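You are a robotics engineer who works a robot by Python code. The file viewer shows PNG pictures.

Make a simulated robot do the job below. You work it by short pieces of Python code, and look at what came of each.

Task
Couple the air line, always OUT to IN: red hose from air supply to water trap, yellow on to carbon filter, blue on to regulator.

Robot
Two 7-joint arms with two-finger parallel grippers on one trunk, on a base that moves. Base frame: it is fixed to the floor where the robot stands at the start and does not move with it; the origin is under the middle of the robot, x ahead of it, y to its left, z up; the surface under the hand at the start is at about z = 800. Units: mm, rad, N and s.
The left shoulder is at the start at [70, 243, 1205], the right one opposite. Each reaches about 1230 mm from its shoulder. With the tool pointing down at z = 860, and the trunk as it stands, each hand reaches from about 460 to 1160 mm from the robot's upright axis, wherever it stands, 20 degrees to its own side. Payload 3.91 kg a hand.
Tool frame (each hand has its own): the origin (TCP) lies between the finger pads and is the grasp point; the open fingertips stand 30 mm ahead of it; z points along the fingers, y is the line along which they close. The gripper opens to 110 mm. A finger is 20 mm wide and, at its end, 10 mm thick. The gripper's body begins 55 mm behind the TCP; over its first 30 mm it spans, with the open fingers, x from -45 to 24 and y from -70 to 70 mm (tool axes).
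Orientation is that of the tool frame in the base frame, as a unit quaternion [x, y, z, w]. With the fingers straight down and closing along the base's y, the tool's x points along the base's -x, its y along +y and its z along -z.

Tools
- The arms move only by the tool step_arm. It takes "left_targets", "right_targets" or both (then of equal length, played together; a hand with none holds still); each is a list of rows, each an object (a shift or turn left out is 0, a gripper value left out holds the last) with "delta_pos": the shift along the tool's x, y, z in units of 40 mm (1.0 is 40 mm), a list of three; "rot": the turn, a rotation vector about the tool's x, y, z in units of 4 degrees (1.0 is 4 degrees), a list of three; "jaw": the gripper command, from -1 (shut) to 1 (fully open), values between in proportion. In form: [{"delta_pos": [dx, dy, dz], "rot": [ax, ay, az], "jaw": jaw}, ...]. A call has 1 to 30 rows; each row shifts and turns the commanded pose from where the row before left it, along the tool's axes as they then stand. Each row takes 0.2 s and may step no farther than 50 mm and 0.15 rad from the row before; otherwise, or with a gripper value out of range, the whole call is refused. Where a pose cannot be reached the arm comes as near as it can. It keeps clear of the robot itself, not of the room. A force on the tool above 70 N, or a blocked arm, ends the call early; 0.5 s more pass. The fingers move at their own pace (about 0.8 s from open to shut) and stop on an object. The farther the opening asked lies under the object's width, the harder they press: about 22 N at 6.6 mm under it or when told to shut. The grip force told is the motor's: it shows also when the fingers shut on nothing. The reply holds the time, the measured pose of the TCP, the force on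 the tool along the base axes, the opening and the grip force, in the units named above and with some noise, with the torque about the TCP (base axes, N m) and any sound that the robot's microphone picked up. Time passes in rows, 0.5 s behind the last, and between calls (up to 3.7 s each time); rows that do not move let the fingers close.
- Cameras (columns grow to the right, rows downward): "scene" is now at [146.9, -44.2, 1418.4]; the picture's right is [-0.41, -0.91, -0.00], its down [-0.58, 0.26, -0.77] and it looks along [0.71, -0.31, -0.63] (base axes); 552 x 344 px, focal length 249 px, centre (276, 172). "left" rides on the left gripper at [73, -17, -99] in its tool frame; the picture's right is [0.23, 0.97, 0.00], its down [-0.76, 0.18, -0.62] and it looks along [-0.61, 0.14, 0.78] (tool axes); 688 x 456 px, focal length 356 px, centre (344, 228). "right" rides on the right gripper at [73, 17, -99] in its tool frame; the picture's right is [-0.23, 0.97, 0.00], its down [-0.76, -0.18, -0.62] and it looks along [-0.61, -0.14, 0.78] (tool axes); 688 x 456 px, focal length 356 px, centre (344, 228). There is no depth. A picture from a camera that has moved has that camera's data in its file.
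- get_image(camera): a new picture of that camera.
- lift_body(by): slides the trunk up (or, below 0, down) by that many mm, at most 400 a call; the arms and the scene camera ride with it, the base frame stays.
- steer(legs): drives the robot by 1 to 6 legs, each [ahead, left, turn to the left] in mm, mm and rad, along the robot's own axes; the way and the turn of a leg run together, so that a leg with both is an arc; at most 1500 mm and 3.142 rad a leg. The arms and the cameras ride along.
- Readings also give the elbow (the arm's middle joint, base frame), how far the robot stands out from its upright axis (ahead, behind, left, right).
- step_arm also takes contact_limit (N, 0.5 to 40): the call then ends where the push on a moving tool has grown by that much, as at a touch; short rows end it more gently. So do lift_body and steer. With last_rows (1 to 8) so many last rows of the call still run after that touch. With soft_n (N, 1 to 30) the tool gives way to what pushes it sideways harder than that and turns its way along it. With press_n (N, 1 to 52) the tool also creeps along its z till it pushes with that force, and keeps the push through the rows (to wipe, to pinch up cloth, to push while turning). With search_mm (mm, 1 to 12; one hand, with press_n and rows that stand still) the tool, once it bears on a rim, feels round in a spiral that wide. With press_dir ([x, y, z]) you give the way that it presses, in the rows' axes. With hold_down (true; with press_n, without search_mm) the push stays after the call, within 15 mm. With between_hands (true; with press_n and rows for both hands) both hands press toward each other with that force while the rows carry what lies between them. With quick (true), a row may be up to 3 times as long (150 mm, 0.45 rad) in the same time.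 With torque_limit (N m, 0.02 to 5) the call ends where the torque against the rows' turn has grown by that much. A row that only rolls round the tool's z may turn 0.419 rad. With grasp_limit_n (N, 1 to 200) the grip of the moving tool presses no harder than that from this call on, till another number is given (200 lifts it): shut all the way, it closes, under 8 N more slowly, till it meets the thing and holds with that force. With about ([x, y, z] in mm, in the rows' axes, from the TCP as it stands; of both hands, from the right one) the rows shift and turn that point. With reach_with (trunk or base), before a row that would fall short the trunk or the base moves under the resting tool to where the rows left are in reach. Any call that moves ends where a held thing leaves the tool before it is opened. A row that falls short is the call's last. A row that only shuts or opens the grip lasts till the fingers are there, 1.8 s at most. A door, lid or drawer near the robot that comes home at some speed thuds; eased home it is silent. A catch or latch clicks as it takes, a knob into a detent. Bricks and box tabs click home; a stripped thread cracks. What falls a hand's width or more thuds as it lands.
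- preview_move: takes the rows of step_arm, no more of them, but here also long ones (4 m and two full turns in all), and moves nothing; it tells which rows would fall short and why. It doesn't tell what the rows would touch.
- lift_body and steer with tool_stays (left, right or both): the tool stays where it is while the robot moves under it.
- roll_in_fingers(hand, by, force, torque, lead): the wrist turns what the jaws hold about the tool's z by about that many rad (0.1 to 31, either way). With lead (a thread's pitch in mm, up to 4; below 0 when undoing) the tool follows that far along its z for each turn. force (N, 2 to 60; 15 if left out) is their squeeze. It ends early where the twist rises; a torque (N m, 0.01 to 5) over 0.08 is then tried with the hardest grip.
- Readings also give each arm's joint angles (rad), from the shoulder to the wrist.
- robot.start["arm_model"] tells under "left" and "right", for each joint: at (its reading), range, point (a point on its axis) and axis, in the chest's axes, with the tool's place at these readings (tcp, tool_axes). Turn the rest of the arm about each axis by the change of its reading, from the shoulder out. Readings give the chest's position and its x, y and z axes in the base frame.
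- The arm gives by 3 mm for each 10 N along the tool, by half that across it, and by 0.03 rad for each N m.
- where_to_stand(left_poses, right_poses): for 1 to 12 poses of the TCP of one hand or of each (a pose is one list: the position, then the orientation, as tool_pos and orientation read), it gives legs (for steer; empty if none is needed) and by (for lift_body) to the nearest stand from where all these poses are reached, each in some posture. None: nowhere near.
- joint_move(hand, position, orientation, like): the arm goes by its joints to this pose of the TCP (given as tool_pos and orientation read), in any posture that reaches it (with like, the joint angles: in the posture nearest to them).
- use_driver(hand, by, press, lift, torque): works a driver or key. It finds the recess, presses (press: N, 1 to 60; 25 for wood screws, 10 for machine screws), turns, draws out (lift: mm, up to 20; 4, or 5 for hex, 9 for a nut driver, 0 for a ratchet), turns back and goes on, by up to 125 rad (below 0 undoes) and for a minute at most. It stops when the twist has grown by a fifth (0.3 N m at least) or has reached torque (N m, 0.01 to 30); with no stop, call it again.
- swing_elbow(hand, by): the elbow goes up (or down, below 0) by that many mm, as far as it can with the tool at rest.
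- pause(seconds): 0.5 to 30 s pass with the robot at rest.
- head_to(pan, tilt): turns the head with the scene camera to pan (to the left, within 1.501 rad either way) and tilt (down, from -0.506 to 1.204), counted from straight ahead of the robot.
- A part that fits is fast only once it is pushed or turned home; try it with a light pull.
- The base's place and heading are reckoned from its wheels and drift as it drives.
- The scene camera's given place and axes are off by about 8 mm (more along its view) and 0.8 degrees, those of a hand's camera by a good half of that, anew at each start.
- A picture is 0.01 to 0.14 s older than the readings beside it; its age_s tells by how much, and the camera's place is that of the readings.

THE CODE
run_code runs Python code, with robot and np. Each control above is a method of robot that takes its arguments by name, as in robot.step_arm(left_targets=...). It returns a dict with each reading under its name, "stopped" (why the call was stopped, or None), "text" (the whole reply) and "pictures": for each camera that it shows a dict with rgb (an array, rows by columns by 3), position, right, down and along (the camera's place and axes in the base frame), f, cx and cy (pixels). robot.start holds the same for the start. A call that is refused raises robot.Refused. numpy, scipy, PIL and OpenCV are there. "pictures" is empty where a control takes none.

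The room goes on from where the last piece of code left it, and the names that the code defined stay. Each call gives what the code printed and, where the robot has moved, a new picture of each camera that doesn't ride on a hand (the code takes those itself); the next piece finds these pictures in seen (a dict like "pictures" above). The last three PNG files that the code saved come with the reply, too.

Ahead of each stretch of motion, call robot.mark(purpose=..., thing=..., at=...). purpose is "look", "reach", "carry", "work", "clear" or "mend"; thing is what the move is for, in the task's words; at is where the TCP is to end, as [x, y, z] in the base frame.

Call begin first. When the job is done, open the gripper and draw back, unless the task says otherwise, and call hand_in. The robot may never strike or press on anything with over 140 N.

Request:
begin()

```text
The code runs in /workdir/runs/start0.
time_s: 0.0
left_tool_pos: [638.5, -42.0, 1266.5]
left_orientation: [0.0, 1.0, 0.0, 0.0]
left_ft_force: [0.3, 0.5, 0.1]
left_ft_torque: [-0.03, 0.02, 0.02]
left_opening: 109.8
left_gripper_force: 0.1
left_joint angles: [1.635, 0.391, -1.134, 1.878, -1.368, 1.986, -1.6]
left_elbow: [582.8, 418.6, 1252.9]
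right_tool_pos: [537.6, -674.0, 1272.5]
right_orientation: [0.001, 1.0, 0.0, 0.0]
right_ft_force: [-0.1, -0.3, 0.3]
right_ft_torque: [0.0, 0.0, 0.01]
right_opening: 109.9
right_gripper_force: 0.0
right_joint angles: [0.265, 1.59, 0.248, 1.873, -1.393, 2.046, -2.796]
right_elbow: [98.0, -782.0, 1232.5]
trunk travel left (down, up): [-650.0, 290.0]
robot x, y, heading: [-0.1, -2.3, -0.006]
stands out: [701.0, 270.0, 499.0, 864.0]
chest position: [10.0, -5.4, 1204.8]
chest axes: [[1.0, 0.0, -0.0077], [0.0, 1.0, 0.0042], [0.0077, -0.0042, 1.0]]
head pan, tilt: [-0.419, 0.675]
at 0 s; pictures: scene
```

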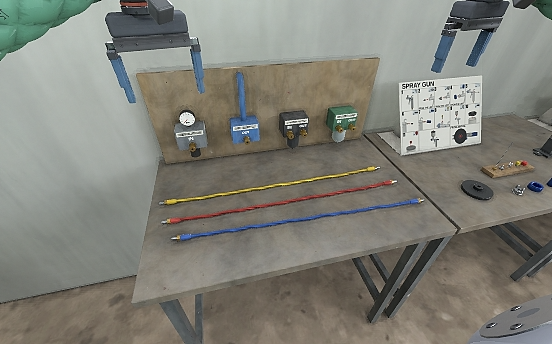

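```python
from PIL import Image
import json
print({k:(v if k not in('pictures',) else list(v.keys())) for k,v in robot.start.items() if k!='text'})
def save(p,name,scale=1,box=None):
    im=Image.fromarray(p['rgb'])
    if box: im=im.crop(box)
    if scale!=1: im=im.resize((int(im.width*scale),int(im.height*scale)),Image.LANCZOS)
    im.save(name)
P={}
for c in ['scene','left','right']:
    r=robot.get_image(camera=c)
    P[c]=r['pictures'][c]
    print(c,{k:v for k,v in P[c].items() if k!='rgb'})
save(P['scene'],'s.png',3)
save(P['left'],'l.png',2)
save(P['right'],'r.png',2)
```

```text
{'stopped': None, 'time_s': 0.0, 'left_tool_pos': [638.5, -42.0, 1266.5], 'left_orientation': [0.0, 1.0, 0.0, 0.0], 'left_ft_force': [0.3, 0.5, 0.1], 'left_ft_torque': [-0.03, 0.02, 0.02], 'left_opening': 109.8, 'left_gripper_force': 0.1, 'left_joint angles': [1.635, 0.391, -1.134, 1.878, -1.368, 1.986, -1.6], 'left_elbow': [582.8, 418.6, 1252.9], 'right_tool_pos': [537.6, -674.0, 1272.5], 'right_orientation': [0.001, 1.0, 0.0, 0.0], 'right_ft_force': [-0.1, -0.3, 0.3], 'right_ft_torque': [0.0, 0.0, 0.01], 'right_opening': 109.9, 'right_gripper_force': 0.0, 'right_joint angles': [0.265, 1.59, 0.248, 1.873, -1.393, 2.046, -2.796], 'right_elbow': [98.0, -782.0, 1232.5], 'trunk travel left (down, up)': [-650.0, 290.0], 'robot x, y, heading': [-0.1, -2.3, -0.006], 'stands out': [701.0, 270.0, 499.0, 864.0], 'chest position': [10.0, -5.4, 1204.8], 'chest axes': [[1.0, 0.0, -0.0077], [0.0, 1.0, 0.0042], [0.0077, -0.0042, 1.0]], 'head pan, tilt': [-0.419, 0.675], 'pictures': ['scene', 'right', 'left'], 'arm_model': {'left': {'at': [1.6352, 0.39148, -1.13394, 1.87763, -1.36816, 1.98531, -1.60064], 'range': [[-1.15192, 2.96706], [-0.40143, 2.56563], [-2.56563, 2.56563], [0.03491, 2.51327], [-2.86234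, 2.86234], [-2.00713, 2.00713], [-3.00197, 3.00197]], 'point': [[60.7, 161.0, 0.5], [60.7, 247.6, 0.2], [210.2, 309.5, 10.7], [570.9, 423.0, 52.1], [610.4, 281.5, 124.9], [617.6, -28.1, 264.0], [618.4, -28.5, 209.0]], 'axis': [[0.0, -1.0, 0.0042], [-0.0721, 0.0042, 0.9974], [-0.922, -0.3818, -0.065], [0.2263, -0.3949, -0.8904], [-0.0211, 0.9119, -0.4098], [0.9994, 0.0298, 0.0148], [-0.0151, 0.0072, 0.9999]], 'slides': [False, False, False, False, False, False, False], 'tcp': [620.5, -29.4, 74.0], 'tool_axes': [[-0.9999, 0.0001, -0.0151], [0.0002, 1.0, -0.0072], [0.0151, -0.0072, -0.9999]]}, 'right': {'at': [0.26529, 1.59052, 0.24731, 1.87204, -1.39225, 2.0457, -2.79689], 'range': [[-1.15192, 2.96706], [-0.40143, 2.56563], [-2.56563, 2.56563], [0.03491, 2.51327], [-2.86234, 2.86234], [-2.00713, 2.00713], [-3.00197, 3.00197]], 'point': [[60.7, -150.8, 1.9], [60.6, -237.4, 2.2], [59.8, -399.6, 6.0], [90.0, -777.8, 33.2], [232.0, -764.7, 114.2], [513.8, -661.8, 273.1], [514.6, -662.3, 218.1]], 'axis': [[0.0, -1.0, 0.0042], [-0.9629, -0.0011, -0.2697], [-0.0053, -0.9997, 0.0231], [-0.4971, 0.0227, 0.8674], [0.8302, 0.3031, 0.4679], [-0.3365, 0.9416, -0.0129], [0.0156, -0.0081, -0.9998]], 'slides': [False, False, False, False, False, False, False], 'tcp': [516.7, -663.4, 83.1], 'tool_axes': [[-0.9999, 0.0013, -0.0156], [0.0015, 1.0, -0.0081], [0.0156, -0.0081, -0.9998]]}}}
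scene {'position': array([ 146.9,  -44.2, 1418.4]), 'right': array([-4.059e-01, -9.139e-01, -7.000e-04]), 'down': array([-0.578 ,  0.2574, -0.7744]), 'along': array([ 0.7079, -0.3139, -0.6327]), 'f': 249.4, 'cx': 276.0, 'cy': 172.0, 'age_s': 0.033}
left {'position': array([ 566.4,  -57.4, 1365.6]), 'right': array([-0.2266,  0.974 ,  0.0022]), 'down': array([0.7624, 0.176 , 0.6227]), 'along': array([ 0.6061,  0.1428, -0.7825]), 'f': 355.6, 'cx': 344.0, 'cy': 228.0, 'age_s': 0.034}
right {'position': array([ 463.3, -658.3, 1372.3]), 'right': array([2.300e-01, 9.731e-01, 7.000e-04]), 'down': array([ 0.7608, -0.1803,  0.6234]), 'along': array([ 0.6068, -0.1429, -0.7818]), 'f': 355.6, 'cx': 344.0, 'cy': 228.0, 'age_s': 0.037}
at 0 s; pictures: s.png, l.png, r.png
```

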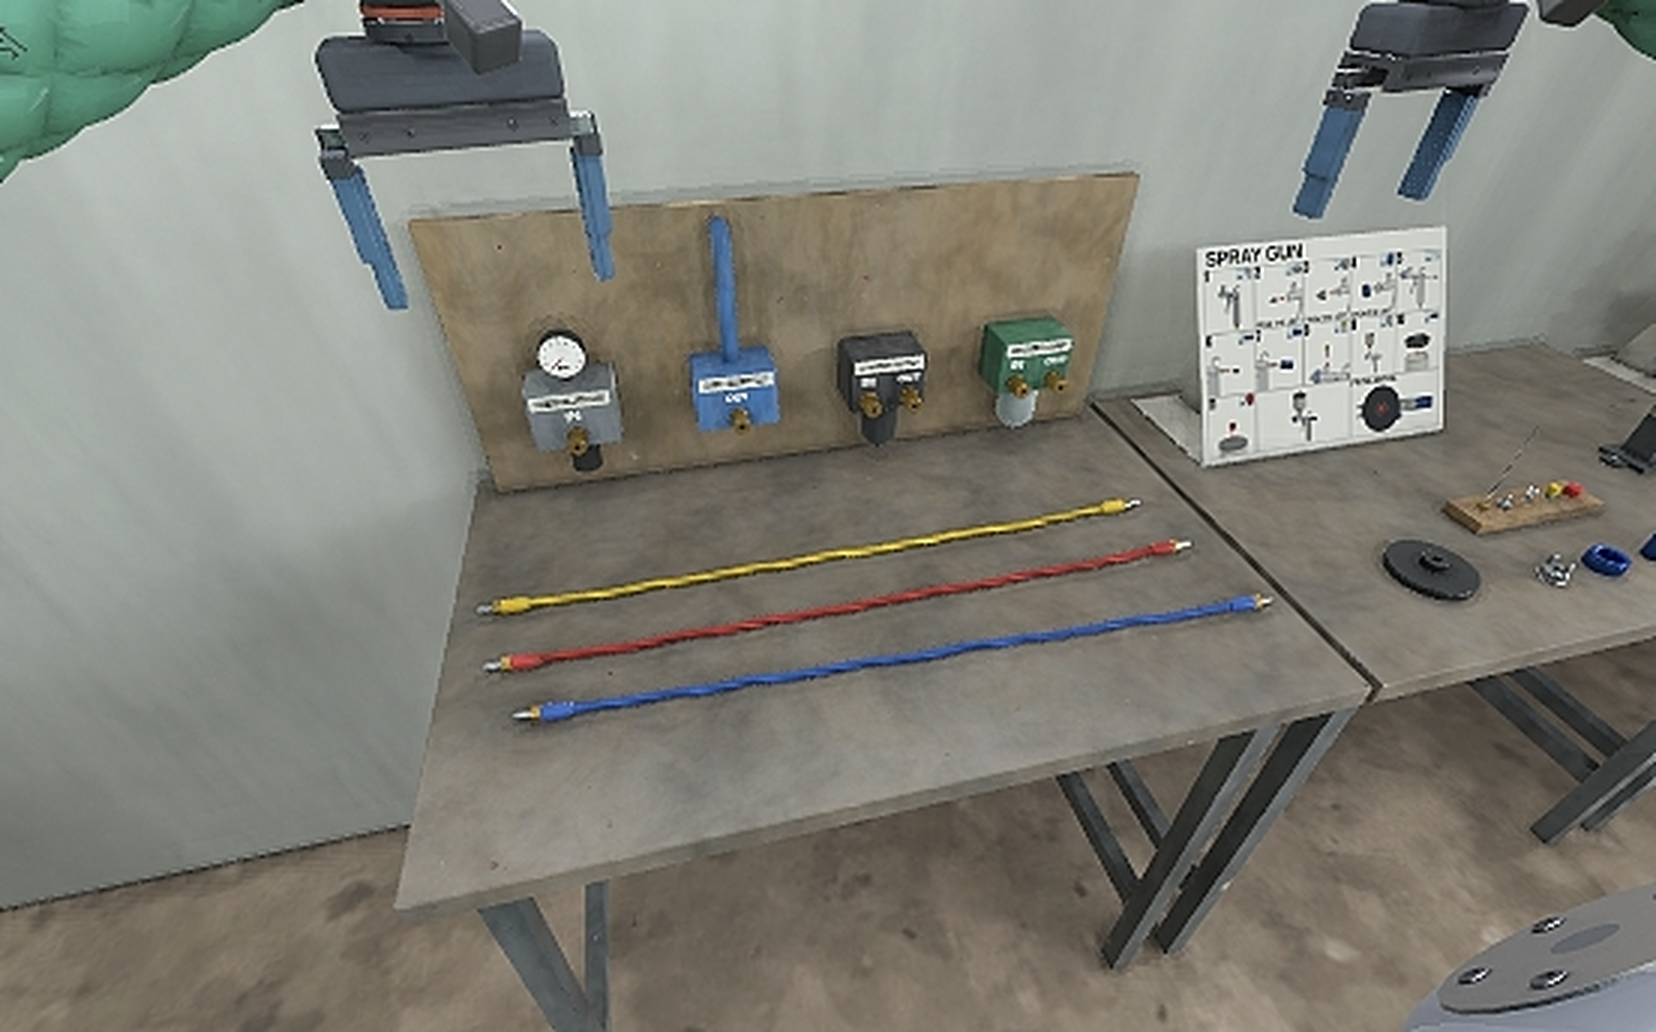

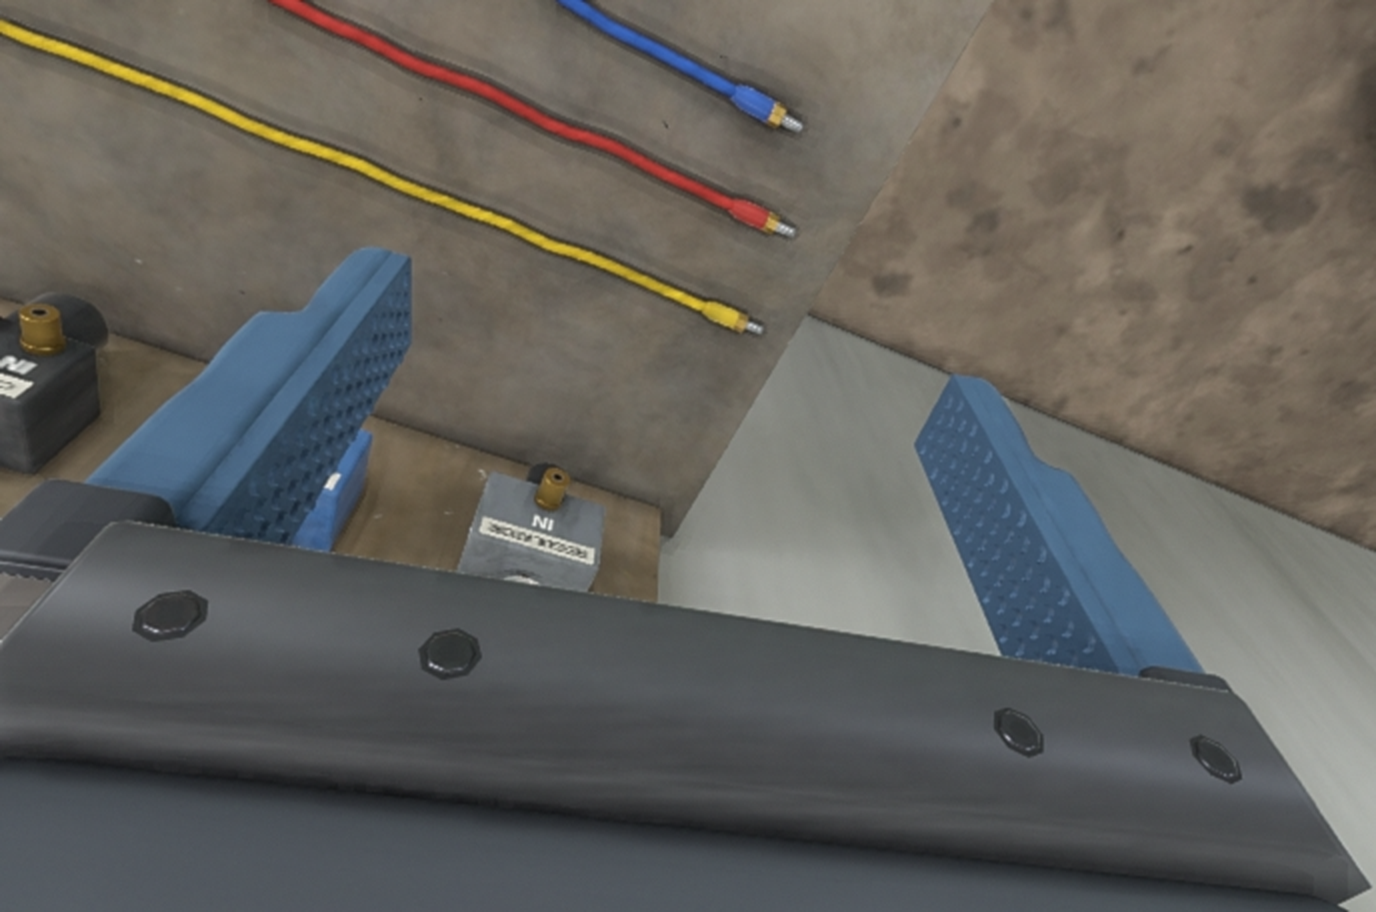

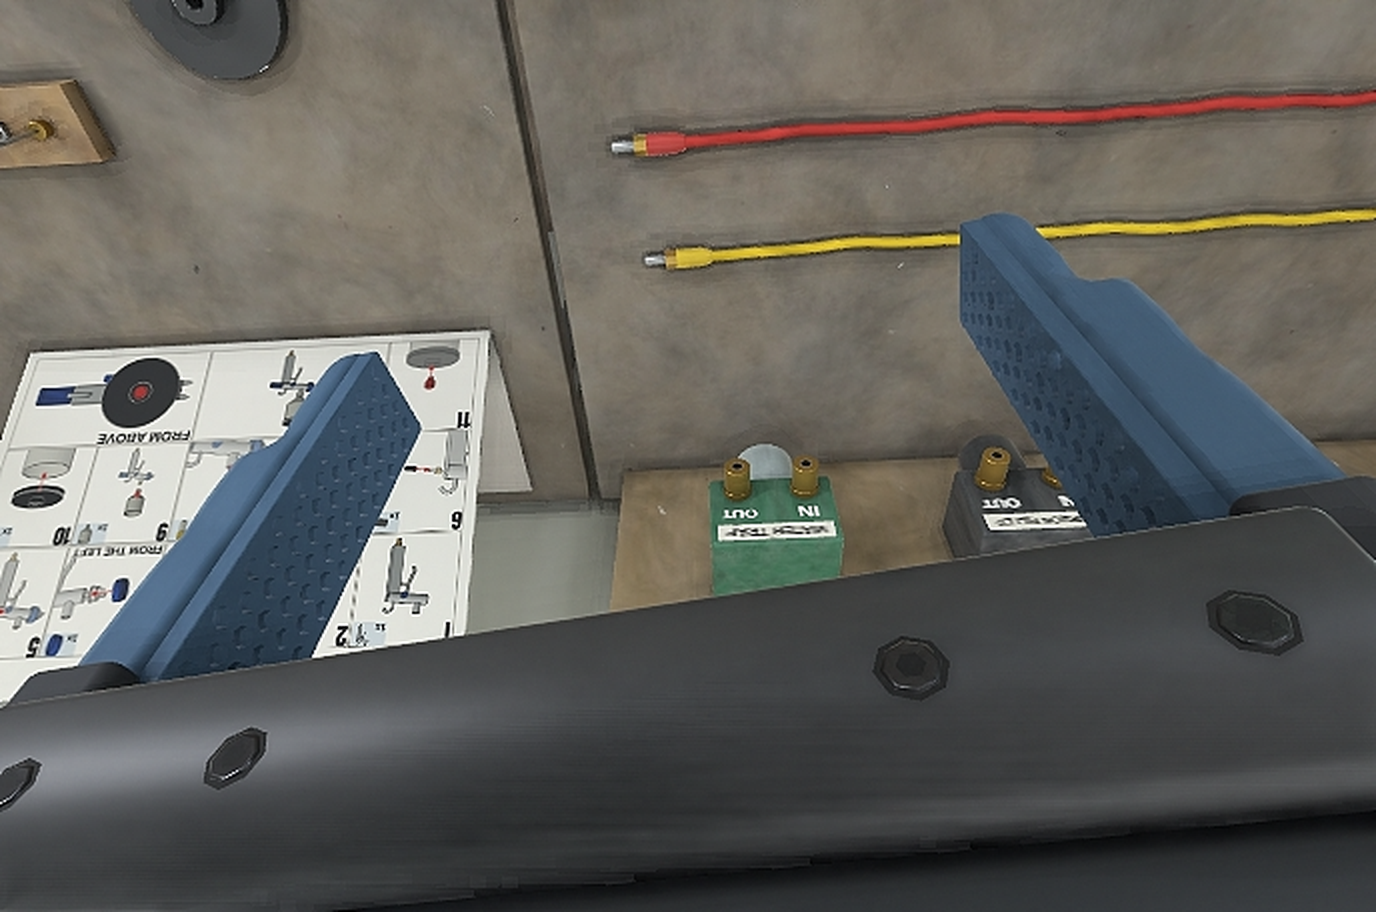

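```python
def avg(c,n=6):
    ims=[];
    for i in range(n):
        p=robot.get_image(camera=c)['pictures'][c]; ims.append(p['rgb'].astype(float))
    p=dict(p); p['rgb']=np.clip(np.mean(ims,0),0,255).astype(np.uint8); return p
for c in P: P[c]=avg(c)
P0=dict(P)
save(P['scene'],'s.png',7,(160,95,380,165))
im=Image.fromarray(P['right']['rgb']).crop((290,50,560,300)).resize((270*5,250*5),Image.BICUBIC).save('r.png')
im=Image.fromarray(P['left']['rgb']).crop((220,20,440,300)).resize((220*5,280*5),Image.BICUBIC).save('l.png')
```

```text
at 0 s; pictures: s.png, r.png, l.png
```

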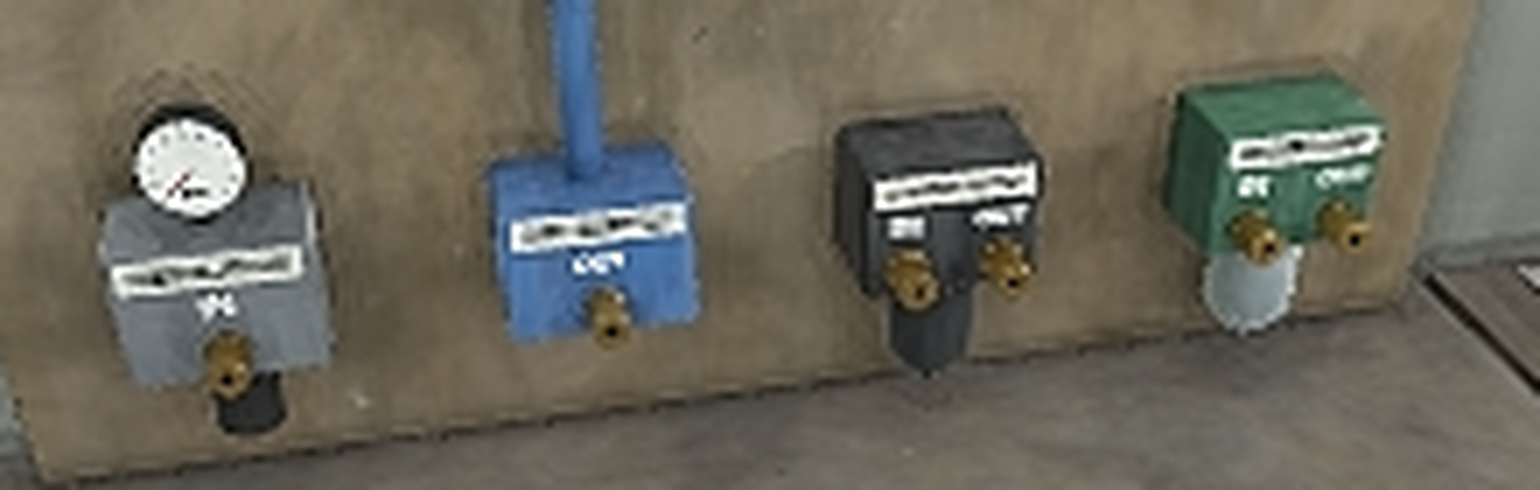

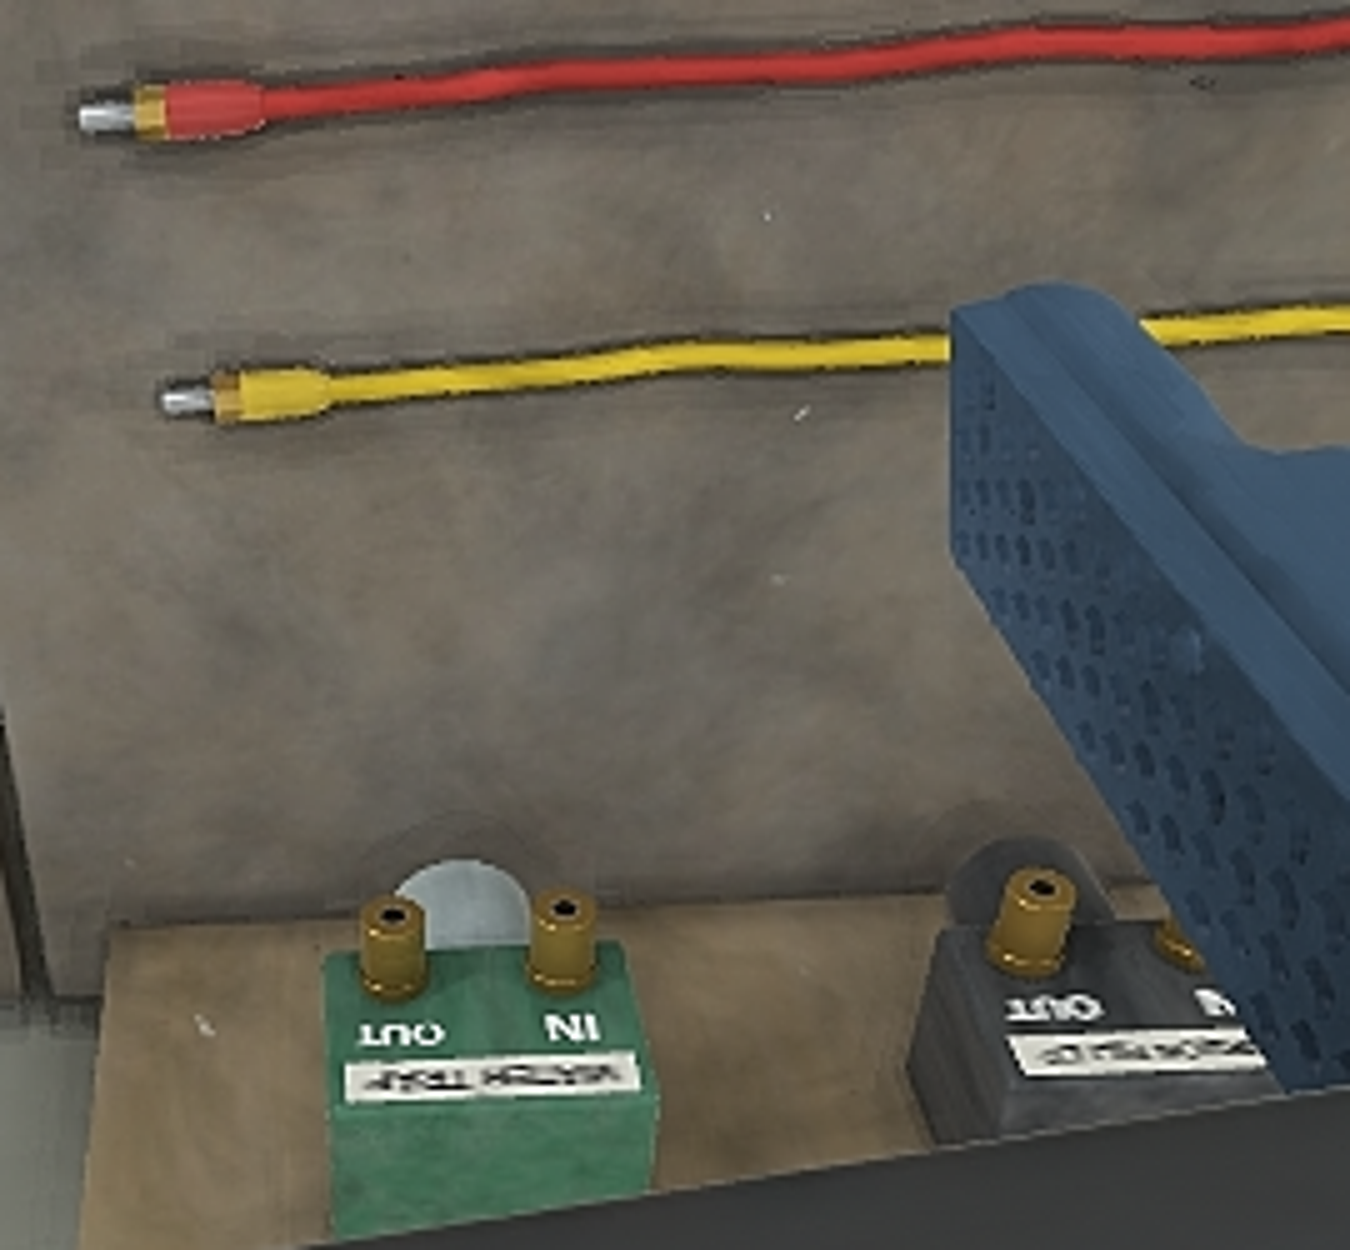

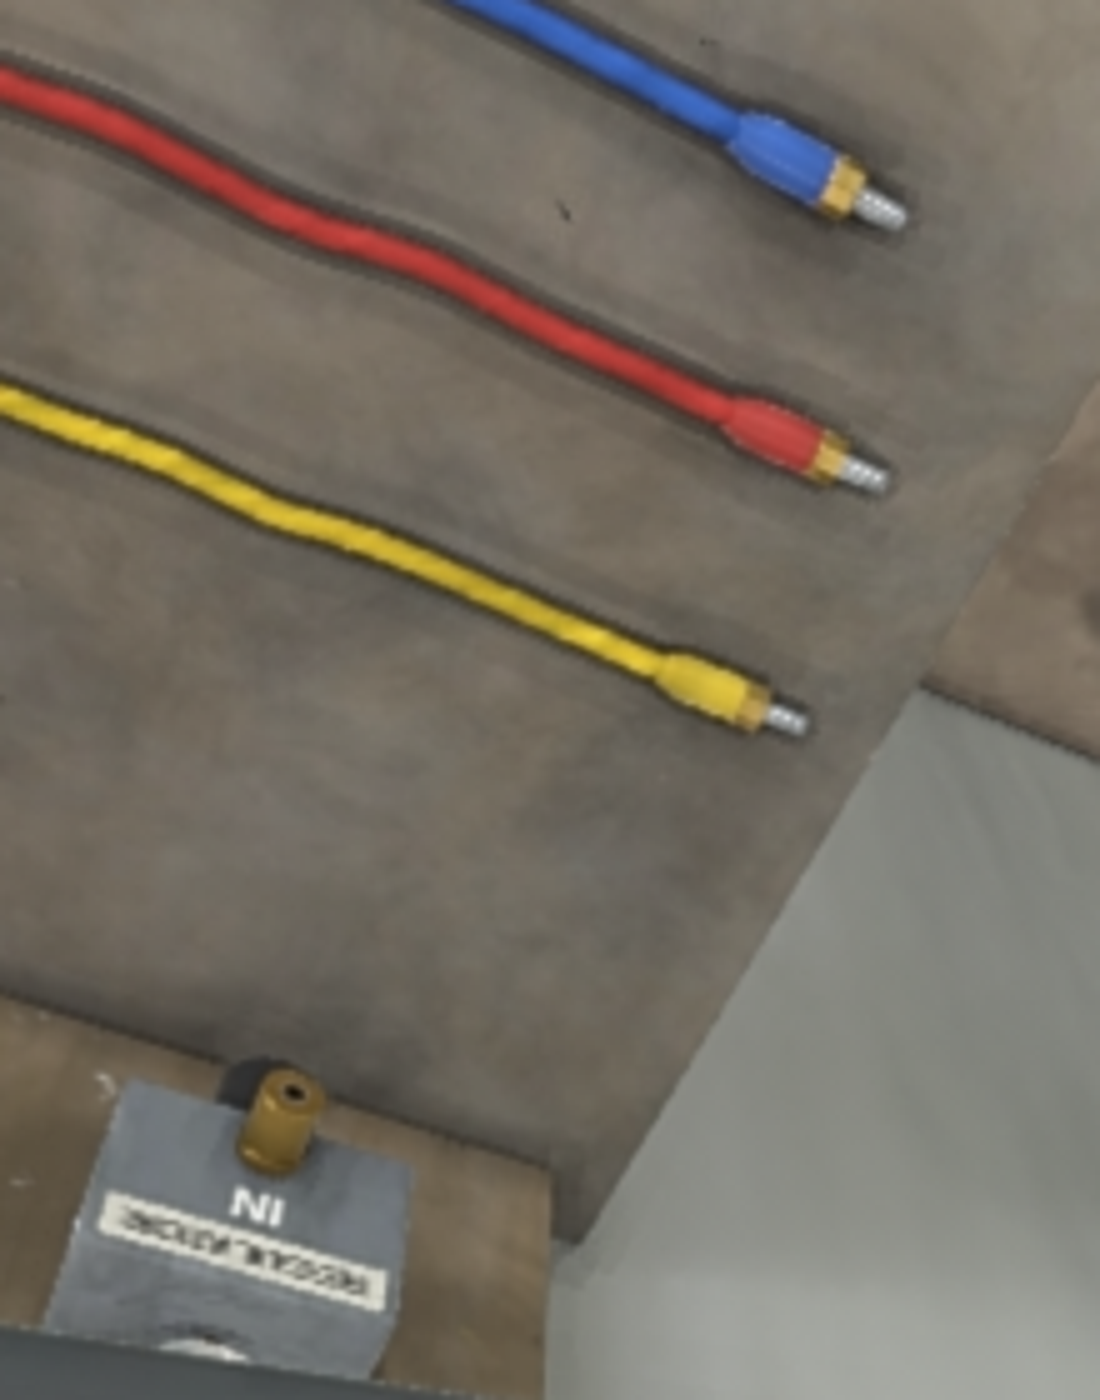

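```python
from scipy.spatial.transform import Rotation as Rot
np.set_printoptions(precision=1,suppress=True,linewidth=150)
def ray(p,uv):
    d=np.array(p['along'])+np.array(p['right'])*(uv[0]-p['cx'])/p['f']+np.array(p['down'])*(uv[1]-p['cy'])/p['f']
    return np.array(p['position'],float),d/np.linalg.norm(d)
def proj(p,X):
    d=np.array(X,float)-p['position']; z=d@p['along']
    return np.array([p['cx']+p['f']*(d@p['right'])/z,p['cy']+p['f']*(d@p['down'])/z])
def onz(p,uv,z):
    o,d=ray(p,uv); return o+d*(z-o[2])/d[2]
def tri(obs):
    A=np.zeros((3,3));b=np.zeros(3)
    for p,uv in obs:
        o,d=ray(p,uv);M=np.eye(3)-np.outer(d,d);A+=M;b+=M@o
    X=np.linalg.solve(A,b)
    return X,[np.round(proj(p,X)-uv,1) for p,uv in obs]
S,L,R=P['scene'],P['left'],P['right']
obs={'regIN':[(S,(192.4,149.0)),(L,(278.6,238.4))],
'carIN':[(S,(291.4,136.7)),(L,(19.5,156))],
'carOUT':[(S,(305,135)),(R,(498.4,227.4))],
'watIN':[(S,(341,130.3)),(R,(402.6,231.4))],
'watOUT':[(S,(353.6,128.7)),(R,(368.4,232.8))],
'yL':[(S,(477/3,610/3)),(L,(381.6,165))],
'rL':[(S,(484/3,667/3)),(L,(397.6,116.4))],
'bL':[(S,(513/3,716/3)),(L,(401.2,64))],
'yR':[(S,(1140/3,503/3)),(R,(322,130.4))],
'rR':[(S,(1191/3,544/3)),(R,(306,73.6))],
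}
for k,o in obs.items(): print(k,*tri(o))
for k,uv in {'bR':(1272/3,600/3),'c1':(396/3,908/3),'c2':(1371/3,688/3),'b1':(497/3,491/3),'b2':(1086/3,416/3)}.items(): print(k,onz(S,uv,805))
for k,o in obs.items():
    if len(k)==2: print(k,[onz(p,uv,808) for p,uv in o])
```

```text
regIN [972.5 -74.6 902.2] [array([ 0.5, -0.1]), array([1. , 0.2])]
carIN [ 894.  -444.   909.9] [array([ 0.6, -0.7]), array([ 3.2, -0.6])]
carOUT [ 878.8 -493.4  910.9] [array([-0. , -0.1]), array([-0.1, -0.1])]
watIN [ 855.5 -648.6  906.9] [array([0.1, 0.2]), array([0.2, 0.5])]
watOUT [ 846.8 -705.4  905.4] [array([0.2, 0.2]), array([0.4, 0.6])]
yL [852.6  80.8 794.5] [array([ 0.3, -0. ]), array([0.4, 0.2])]
rL [760.2  79.8 796.3] [array([ 0.3, -0. ]), array([0.4, 0.2])]
bL [682.2  58.8 798. ] [array([ 0.1, -0. ]), array([0.2, 0.1])]
yR [ 698.8 -750.9  792.6] [array([0.4, 0.3]), array([0.8, 1. ])]
rR [ 604.5 -749.4  794.9] [array([0.8, 0.4]), array([1.5, 1.8])]
bR [ 489.5 -749.   805. ]
c1 [524.8 161.8 805. ]
c2 [ 359.  -738.3  805. ]
b1 [1064.    38.5  805. ]
b2 [ 894.4 -812.9  805. ]
yL [array([837.6,  78.9, 808. ]), array([845.7,  76.7, 808. ])]
rL [array([748.9,  78.3, 808. ]), array([756.2,  76.3, 808. ])]
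bL [array([673.6,  57.4, 808. ]), array([680.1,  56.4, 808. ])]
yR [array([ 687.5, -733.4,  808. ]), array([ 690.5, -749.3,  808. ])]
rR [array([ 598.1, -733.6,  808. ]), array([ 598.3, -748.7,  808. ])]
at 0 s; pictures: none, as the robot has not moved
```

```python
Z=np.array([0,0,1.])
def toolR(d,tilt):
    # d: horizontal direction in which the held plug points; tilt: fingers lean towards d
    d=np.array(d,float);d[2]=0;d/=np.linalg.norm(d)
    z=-Z*np.cos(tilt)+d*np.sin(tilt); x=-d*np.cos(tilt)-Z*np.sin(tilt); y=np.cross(z,x)
    return np.column_stack([x,y,z])
def pose(p,Rm): return list(map(float,p))+list(map(float,Rot.from_matrix(Rm).as_quat()))
a=np.radians(-11.0); n=np.array([np.cos(a),np.sin(a),0]); t=np.array([-np.sin(a),np.cos(a),0])
X={k:tri(o)[0] for k,o in obs.items()}
X['airOUT']=None
o,d=ray(S,(247.3,142.3)); X['airOUT']=o+d*((968-o@n)/(d@n))
X['bR']=onz(S,(1272/3,200),795)
for k,v in X.items(): print(k,v,np.array([v@n,v@t,v[2]]))
T=np.radians(20)
lp=[pose(X[k]-40*t+20*Z,toolR(t,T)) for k in('rL','yL','bL')]+[pose(X[k]-30*n+20*Z,toolR(n,T)) for k in('airOUT','carIN','regIN')]
rp=[pose(X[k]+40*t+20*Z,toolR(-t,T)) for k in('rR','yR','bR')]+[pose(X[k]-30*n+20*Z,toolR(n,T)) for k in('watIN','watOUT','carOUT')]
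print(robot.where_to_stand(left_poses=lp,right_poses=rp))
# board edge direction
print(onz(R,(290+108/5,50+928/5),786),onz(R,(1340/2,440/2),786),onz(L,(220+550/5,20+1165/5),786),onz(L,(110/2,335/2),786))
```

```text
regIN [972.5 -74.6 902.2] [968.8 112.3 902.2]
carIN [ 894.  -444.   909.9] [ 962.3 -265.3  909.9]
carOUT [ 878.8 -493.4  910.9] [ 956.8 -316.7  910.9]
watIN [ 855.5 -648.6  906.9] [ 963.6 -473.4  906.9]
watOUT [ 846.8 -705.4  905.4] [ 965.9 -530.8  905.4]
yL [852.6  80.8 794.5] [821.5 242.  794.5]
rL [760.2  79.8 796.3] [731.  223.4 796.3]
bL [682.2  58.8 798. ] [658.4 187.8 798. ]
yR [ 698.8 -750.9  792.6] [ 829.2 -603.8  792.6]
rR [ 604.5 -749.4  794.9] [ 736.4 -620.2  794.9]
airOUT [ 933.1 -272.8  902.4] [968.  -89.7 902.4]
bR [ 495.1 -760.5  795. ] [ 631.1 -652.   795. ]
{'stopped': None, 'text': 'legs: [[150.0, -75.0, 0.0]]\nby: 0.0', 'legs': [[150.0, -75.0, 0.0]], 'by': 0.0, 'pictures': {}}
[ 922.6 -837.9  786. ] [1053.5 -102.9  786. ] [1090.9   34.3  786. ] [ 996.5 -499.3  786. ]
at 0 s; pictures: scene
```

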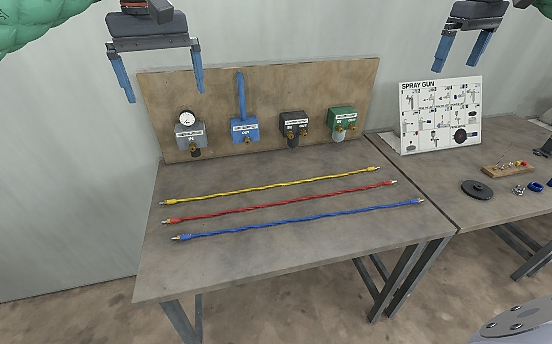

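```python
robot.mark(purpose="reach",thing="red hose",at=[635,-370,1266])
r=robot.steer(legs=[[41,-208,-0.178]])
print(r['text'])
r=robot.head_to(pan=0.0,tilt=0.68)
print(r['text'])
for c in P: P[c]=avg(c,4)
P1=dict(P)
save(P['scene'],'s.png',3);save(P['left'],'l.png',2);save(P['right'],'r.png',2)
```

```text
time_s: 2.1
left_tool_pos: [646.0, -353.1, 1268.5]
left_orientation: [0.085, 0.996, 0.001, 0.0]
left_ft_force: [0.4, 0.5, -0.9]
left_ft_torque: [0.0, 0.01, -0.04]
left_opening: 109.8
left_gripper_force: 0.1
left_joint angles: [1.634, 0.396, -1.133, 1.88, -1.367, 1.986, -1.6]
left_elbow: [665.4, 104.0, 1254.7]
right_tool_pos: [437.1, -962.5, 1275.6]
right_orientation: [0.085, 0.996, 0.0, 0.0]
right_ft_force: [-0.2, 0.7, -0.1]
right_ft_torque: [0.01, 0.03, 0.05]
right_opening: 109.9
right_gripper_force: 0.1
right_joint angles: [0.267, 1.597, 0.243, 1.874, -1.386, 2.042, -2.794]
right_elbow: [-15.1, -996.4, 1237.2]
trunk travel left (down, up): [-650.0, 290.0]
robot x, y, heading: [19.9, -208.2, -0.17]
stands out: [700.0, 270.0, 503.0, 862.0]
chest position: [30.0, -214.1, 1205.0]
chest axes: [[0.9855, -0.1698, -0.0076], [0.1698, 0.9855, 0.0027], [0.007, -0.0039, 1.0]]
head pan, tilt: [-0.417, 0.675]
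time_s: 3.4
left_tool_pos: [644.6, -356.7, 1267.7]
left_orientation: [0.084, 0.996, 0.001, -0.001]
left_ft_force: [-0.4, -0.4, -0.2]
left_ft_torque: [-0.02, 0.04, -0.04]
left_opening: 109.8
left_gripper_force: 0.0
left_joint angles: [1.635, 0.393, -1.134, 1.88, -1.368, 1.986, -1.6]
left_elbow: [665.4, 104.0, 1254.7]
right_tool_pos: [436.9, -965.3, 1272.8]
right_orientation: [0.085, 0.996, 0.001, 0.0]
right_ft_force: [-0.4, -0.2, 0.1]
right_ft_torque: [0.0, 0.01, 0.02]
right_opening: 109.9
right_gripper_force: 0.1
right_joint angles: [0.271, 1.592, 0.243, 1.871, -1.391, 2.046, -2.798]
right_elbow: [-12.8, -997.2, 1233.2]
trunk travel left (down, up): [-650.0, 290.0]
robot x, y, heading: [19.9, -207.7, -0.168]
stands out: [700.0, 270.0, 500.0, 863.0]
chest position: [29.2, -215.6, 1204.3]
chest axes: [[0.9856, -0.169, -0.0077], [0.1691, 0.9856, 0.0041], [0.0069, -0.0054, 1.0]]
head pan, tilt: [0.0, 0.682]
at 3 s; pictures: scene, s.png, l.png, r.png
```

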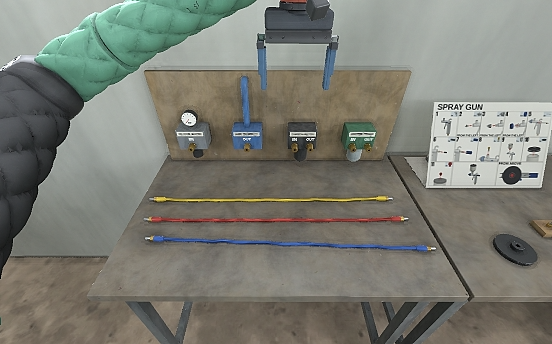

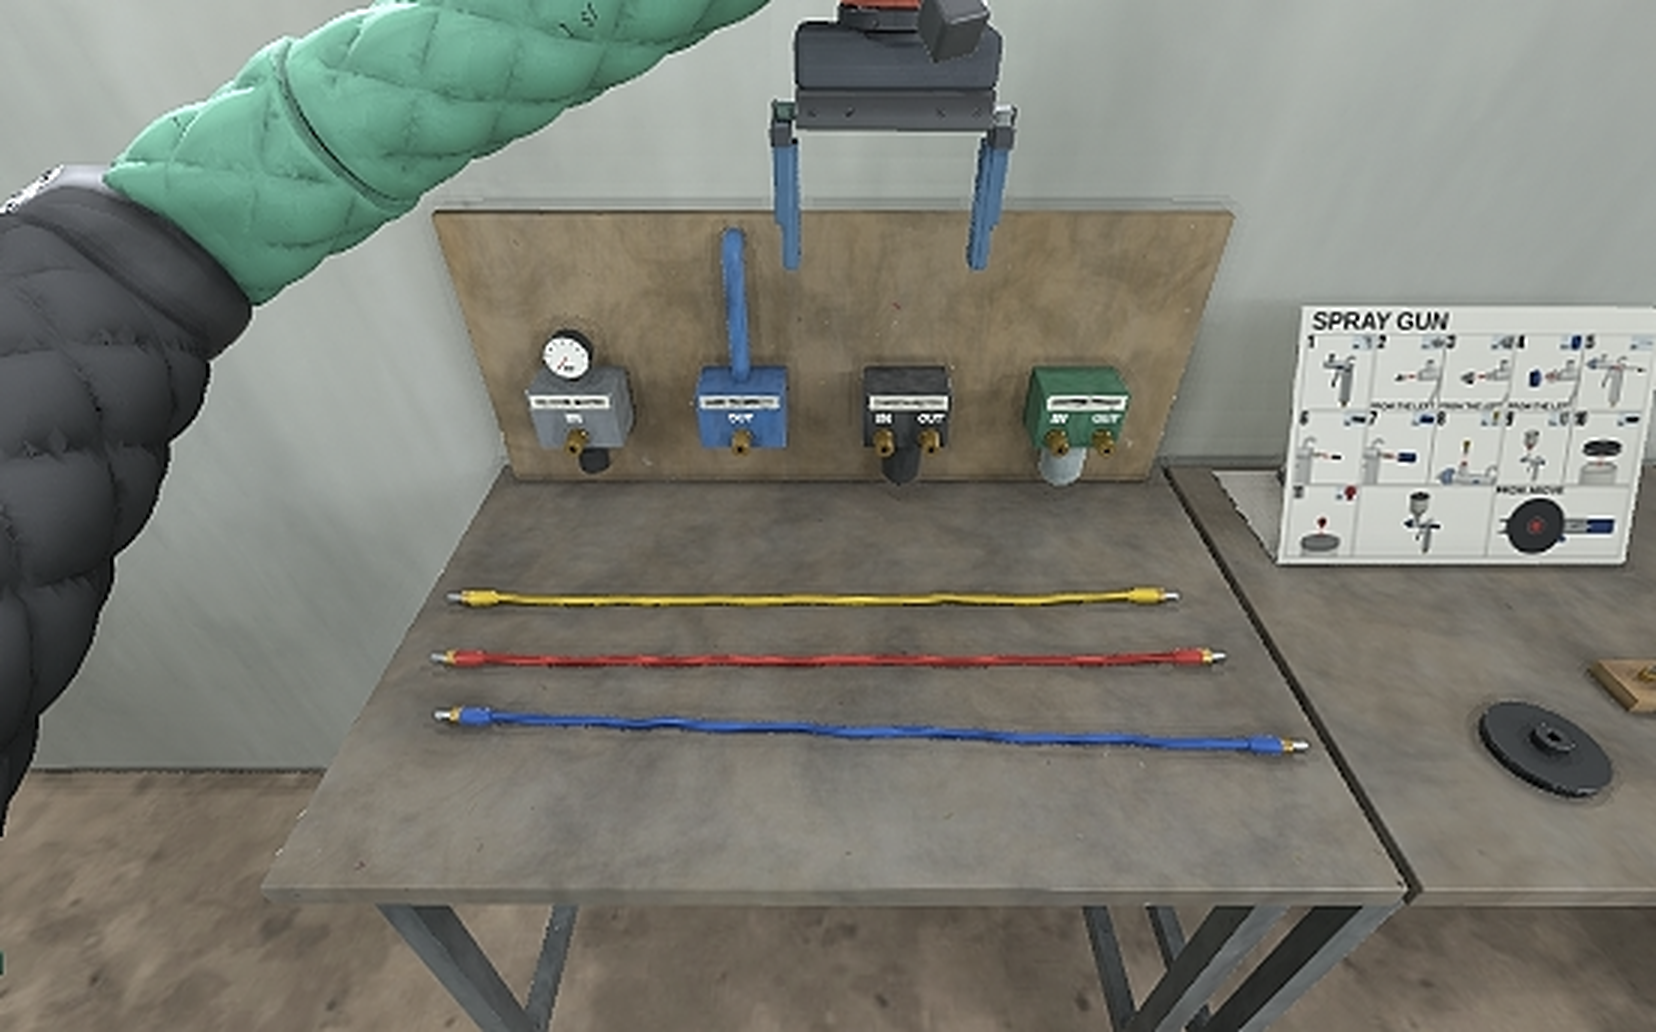

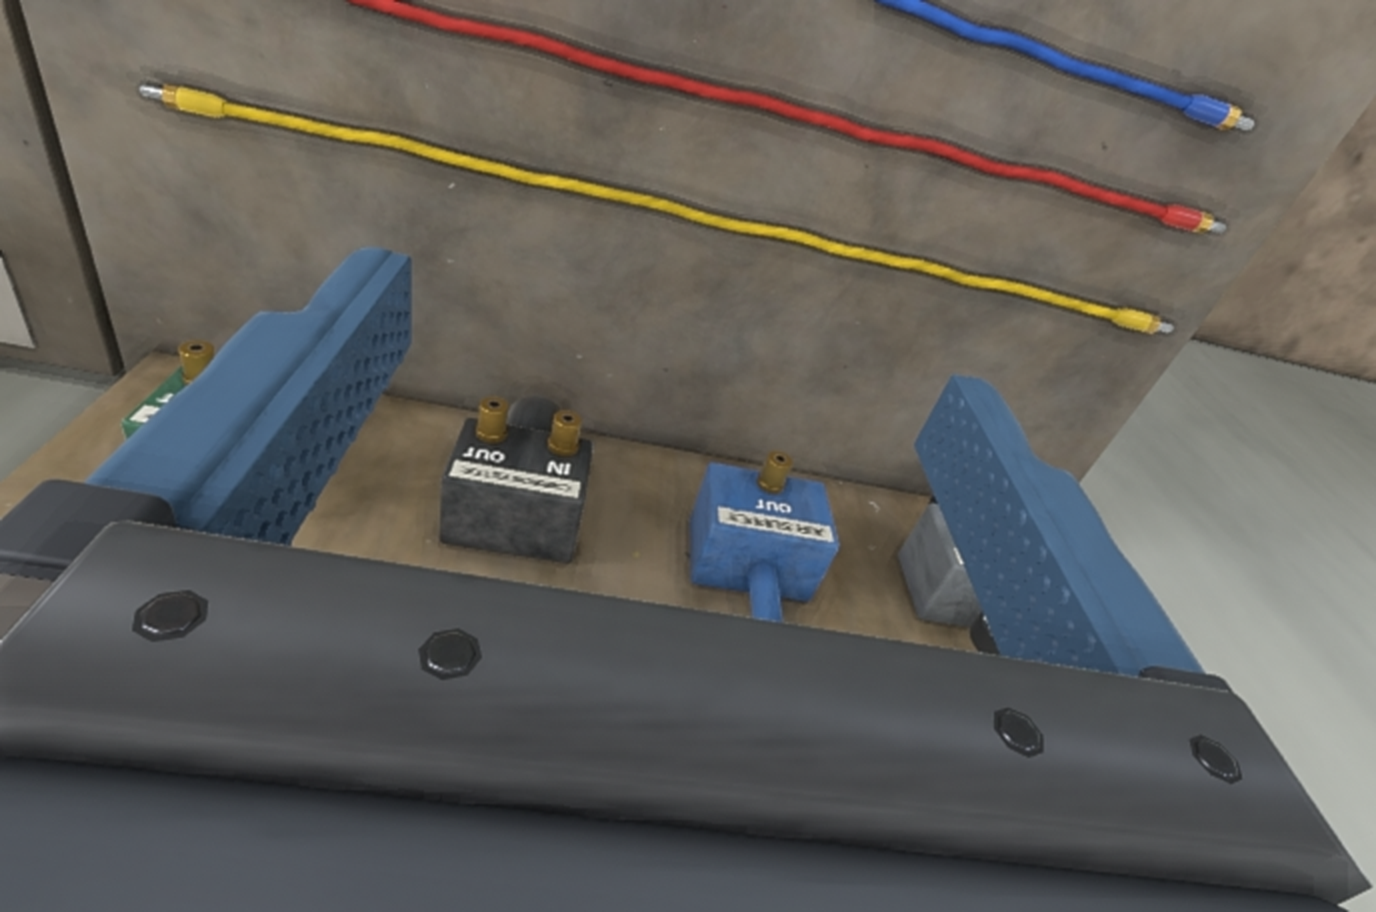

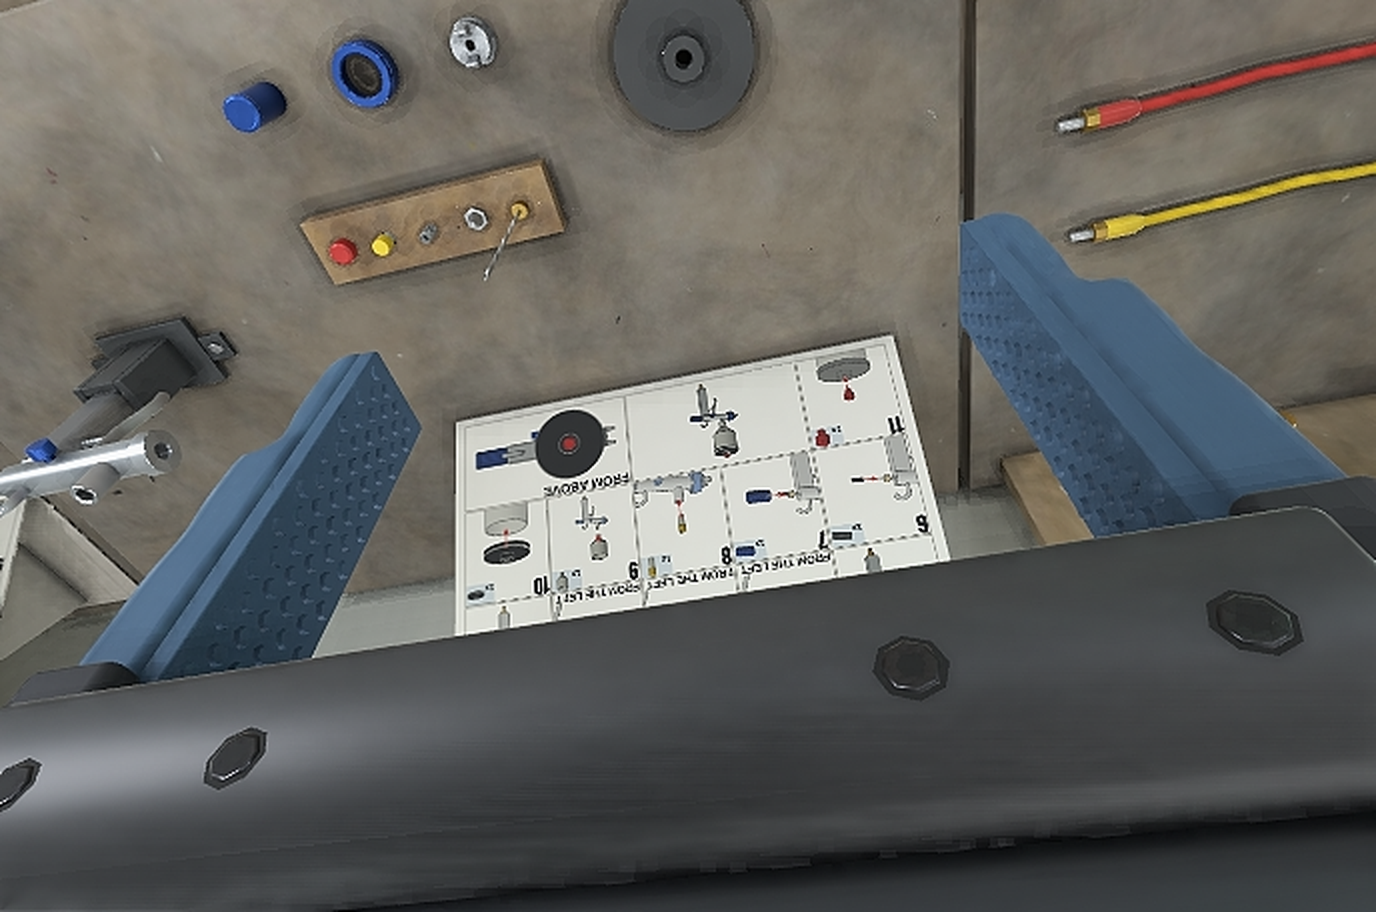

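```python
import cv2
from PIL import ImageDraw
V={}
def grab(c,name,n=5):
    ims=[];ps=[];Rs=[];tp=[];tq=[]
    for i in range(n):
        r=robot.get_image(camera=c);p=r['pictures'][c]
        ims.append(p['rgb'].astype(float));ps.append(p['position']);Rs.append(np.column_stack([p['right'],p['down'],p['along']]))
        if c!='scene' and c+'_tool_pos' in r: tp.append(r[c+'_tool_pos']);tq.append(r[c+'_orientation'])
    p=dict(p);p['rgb']=np.clip(np.mean(ims,0),0,255).astype(np.uint8);p['position']=np.mean(ps,0)
    Rm=Rot.from_matrix(np.array(Rs)).mean().as_matrix();p['right'],p['down'],p['along']=Rm.T
    p['cam']=c
    if tp: p['tp']=np.mean(tp,0);p['tR']=Rot.from_quat(tq).mean().as_matrix()
    V[name]=p;return p
r=robot.get_image(camera='left');print([k for k in r]); print(r['text'])
def sheet(items,name,half=20,sc=10,cols=4):
    # items: (view,uv,label)
    W=2*half*sc;rows=(len(items)+cols-1)//cols
    out=Image.new('RGB',(W*min(cols,len(items)),W*rows))
    for i,(p,uv,lab) in enumerate(items):
        u0,v0=int(round(uv[0]))-half,int(round(uv[1]))-half
        im=Image.fromarray(p['rgb']).crop((u0,v0,u0+2*half,v0+2*half)).resize((W,W),Image.BICUBIC)
        d=ImageDraw.Draw(im);x,y=(uv[0]-u0)*sc,(uv[1]-v0)*sc
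        for a_,b_ in(((x-12,y),(x-4,y)),((x+4,y),(x+12,y)),((x,y-12),(x,y-4)),((x,y+4),(x,y+12))): d.line([a_,b_],fill=(0,255,0))
        d.text((3,3),f"{lab} ({uv[0]:.1f},{uv[1]:.1f})",fill=(255,255,255))
        out.paste(im,((i%cols)*W,(i//cols)*W))
    out.save(name)
def hole(p,uv,r=3.0):
    g=p['rgb'].astype(float); g=g[...,0]
    uv=np.array(uv,float)
    yy,xx=np.mgrid[0:g.shape[0],0:g.shape[1]]+0.5
    for it in range(5):
        m=(xx-uv[0])**2+(yy-uv[1])**2<r*r
        lo,hi=g[m].min(),np.percentile(g[m],80)
        w=np.clip((lo+0.6*(hi-lo))-g[m],0,None)
        uv=np.array([(xx[m]*w).sum(),(yy[m]*w).sum()])/w.sum()
    return uv
grab('scene','S1');grab('left','L1');grab('right','R1')
S,L,R=V['S1'],V['L1'],V['R1']
O={}
def add(k,v,uv): O.setdefault(k,{})[v]=np.array(uv,float)
for k,uv in {'regIN':(573,450),'airOUT':(740,450),'carIN':(885,450),'carOUT':(933,450),'watIN':(1061,450),'watOUT':(1109,450)}.items(): add(k,'S1',hole(S,np.array(uv)/3,1.8))
for k,uv in {'airOUT':(779,459),'carIN':(568,418),'carOUT':(494,405),'watOUT':(196,348)}.items(): add(k,'L1',hole(L,np.array(uv)/2,2.8))
for k,uv in {'yL':(447,597),'rL':(431,658),'bL':(434,715),'yR':(1181,596),'rR':(1226,657),'bR':(1308,746)}.items(): add(k,'S1',np.array(uv)/3)
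for k,uv in {'yL':(1174,328),'rL':(1226,228),'bL':(1254,125),'yR':(139,90)}.items(): add(k,'L1',np.array(uv)/2)
for k,uv in {'yR':(1068,238),'rR':(1056,127)}.items(): add(k,'R1',np.array(uv)/2)
sheet([(V[v],uv,k+v) for k in O for v,uv in O[k].items()],'a.png',half=12,sc=10,cols=6)
for k in O:
    if len(O[k])>1:
        x,e=tri([(V[v],uv) for v,uv in O[k].items()]);print(k,x,e)
```

```text
['stopped', 'text', 'taken', 'pictures']
taken
airOUT [ 937.1 -259.5  900. ] [array([-0.3, -0.2]), array([-0.6, -0.4])]
carIN [ 909.  -434.9  896.8] [array([-0., -0.]), array([-0.1, -0. ])]
carOUT [ 899.5 -492.5  895.9] [array([ 0.1, -0. ]), array([0.3, 0.1])]
watOUT [ 860.1 -705.7  896.8] [array([ 0.9, -0.4]), array([ 2.6, -0.2])]
yL [851.2  95.4 793.5] [array([-0.2, -0.1]), array([-0.3, -0.2])]
rL [759.7  93.4 792.9] [array([-0.3, -0.2]), array([-0.6, -0.4])]
bL [682.4  73.2 792.7] [array([-0.3, -0.1]), array([-0.5, -0.3])]
yR [ 698.6 -736.8  805.2] [array([-0.1, -0.9]), array([ 1.7, -5.2]), array([-1.1,  3.1])]
rR [ 603.2 -734.8  804.4] [array([0.3, 0.5]), array([0.6, 1.1])]
at 3 s; pictures: a.png
```

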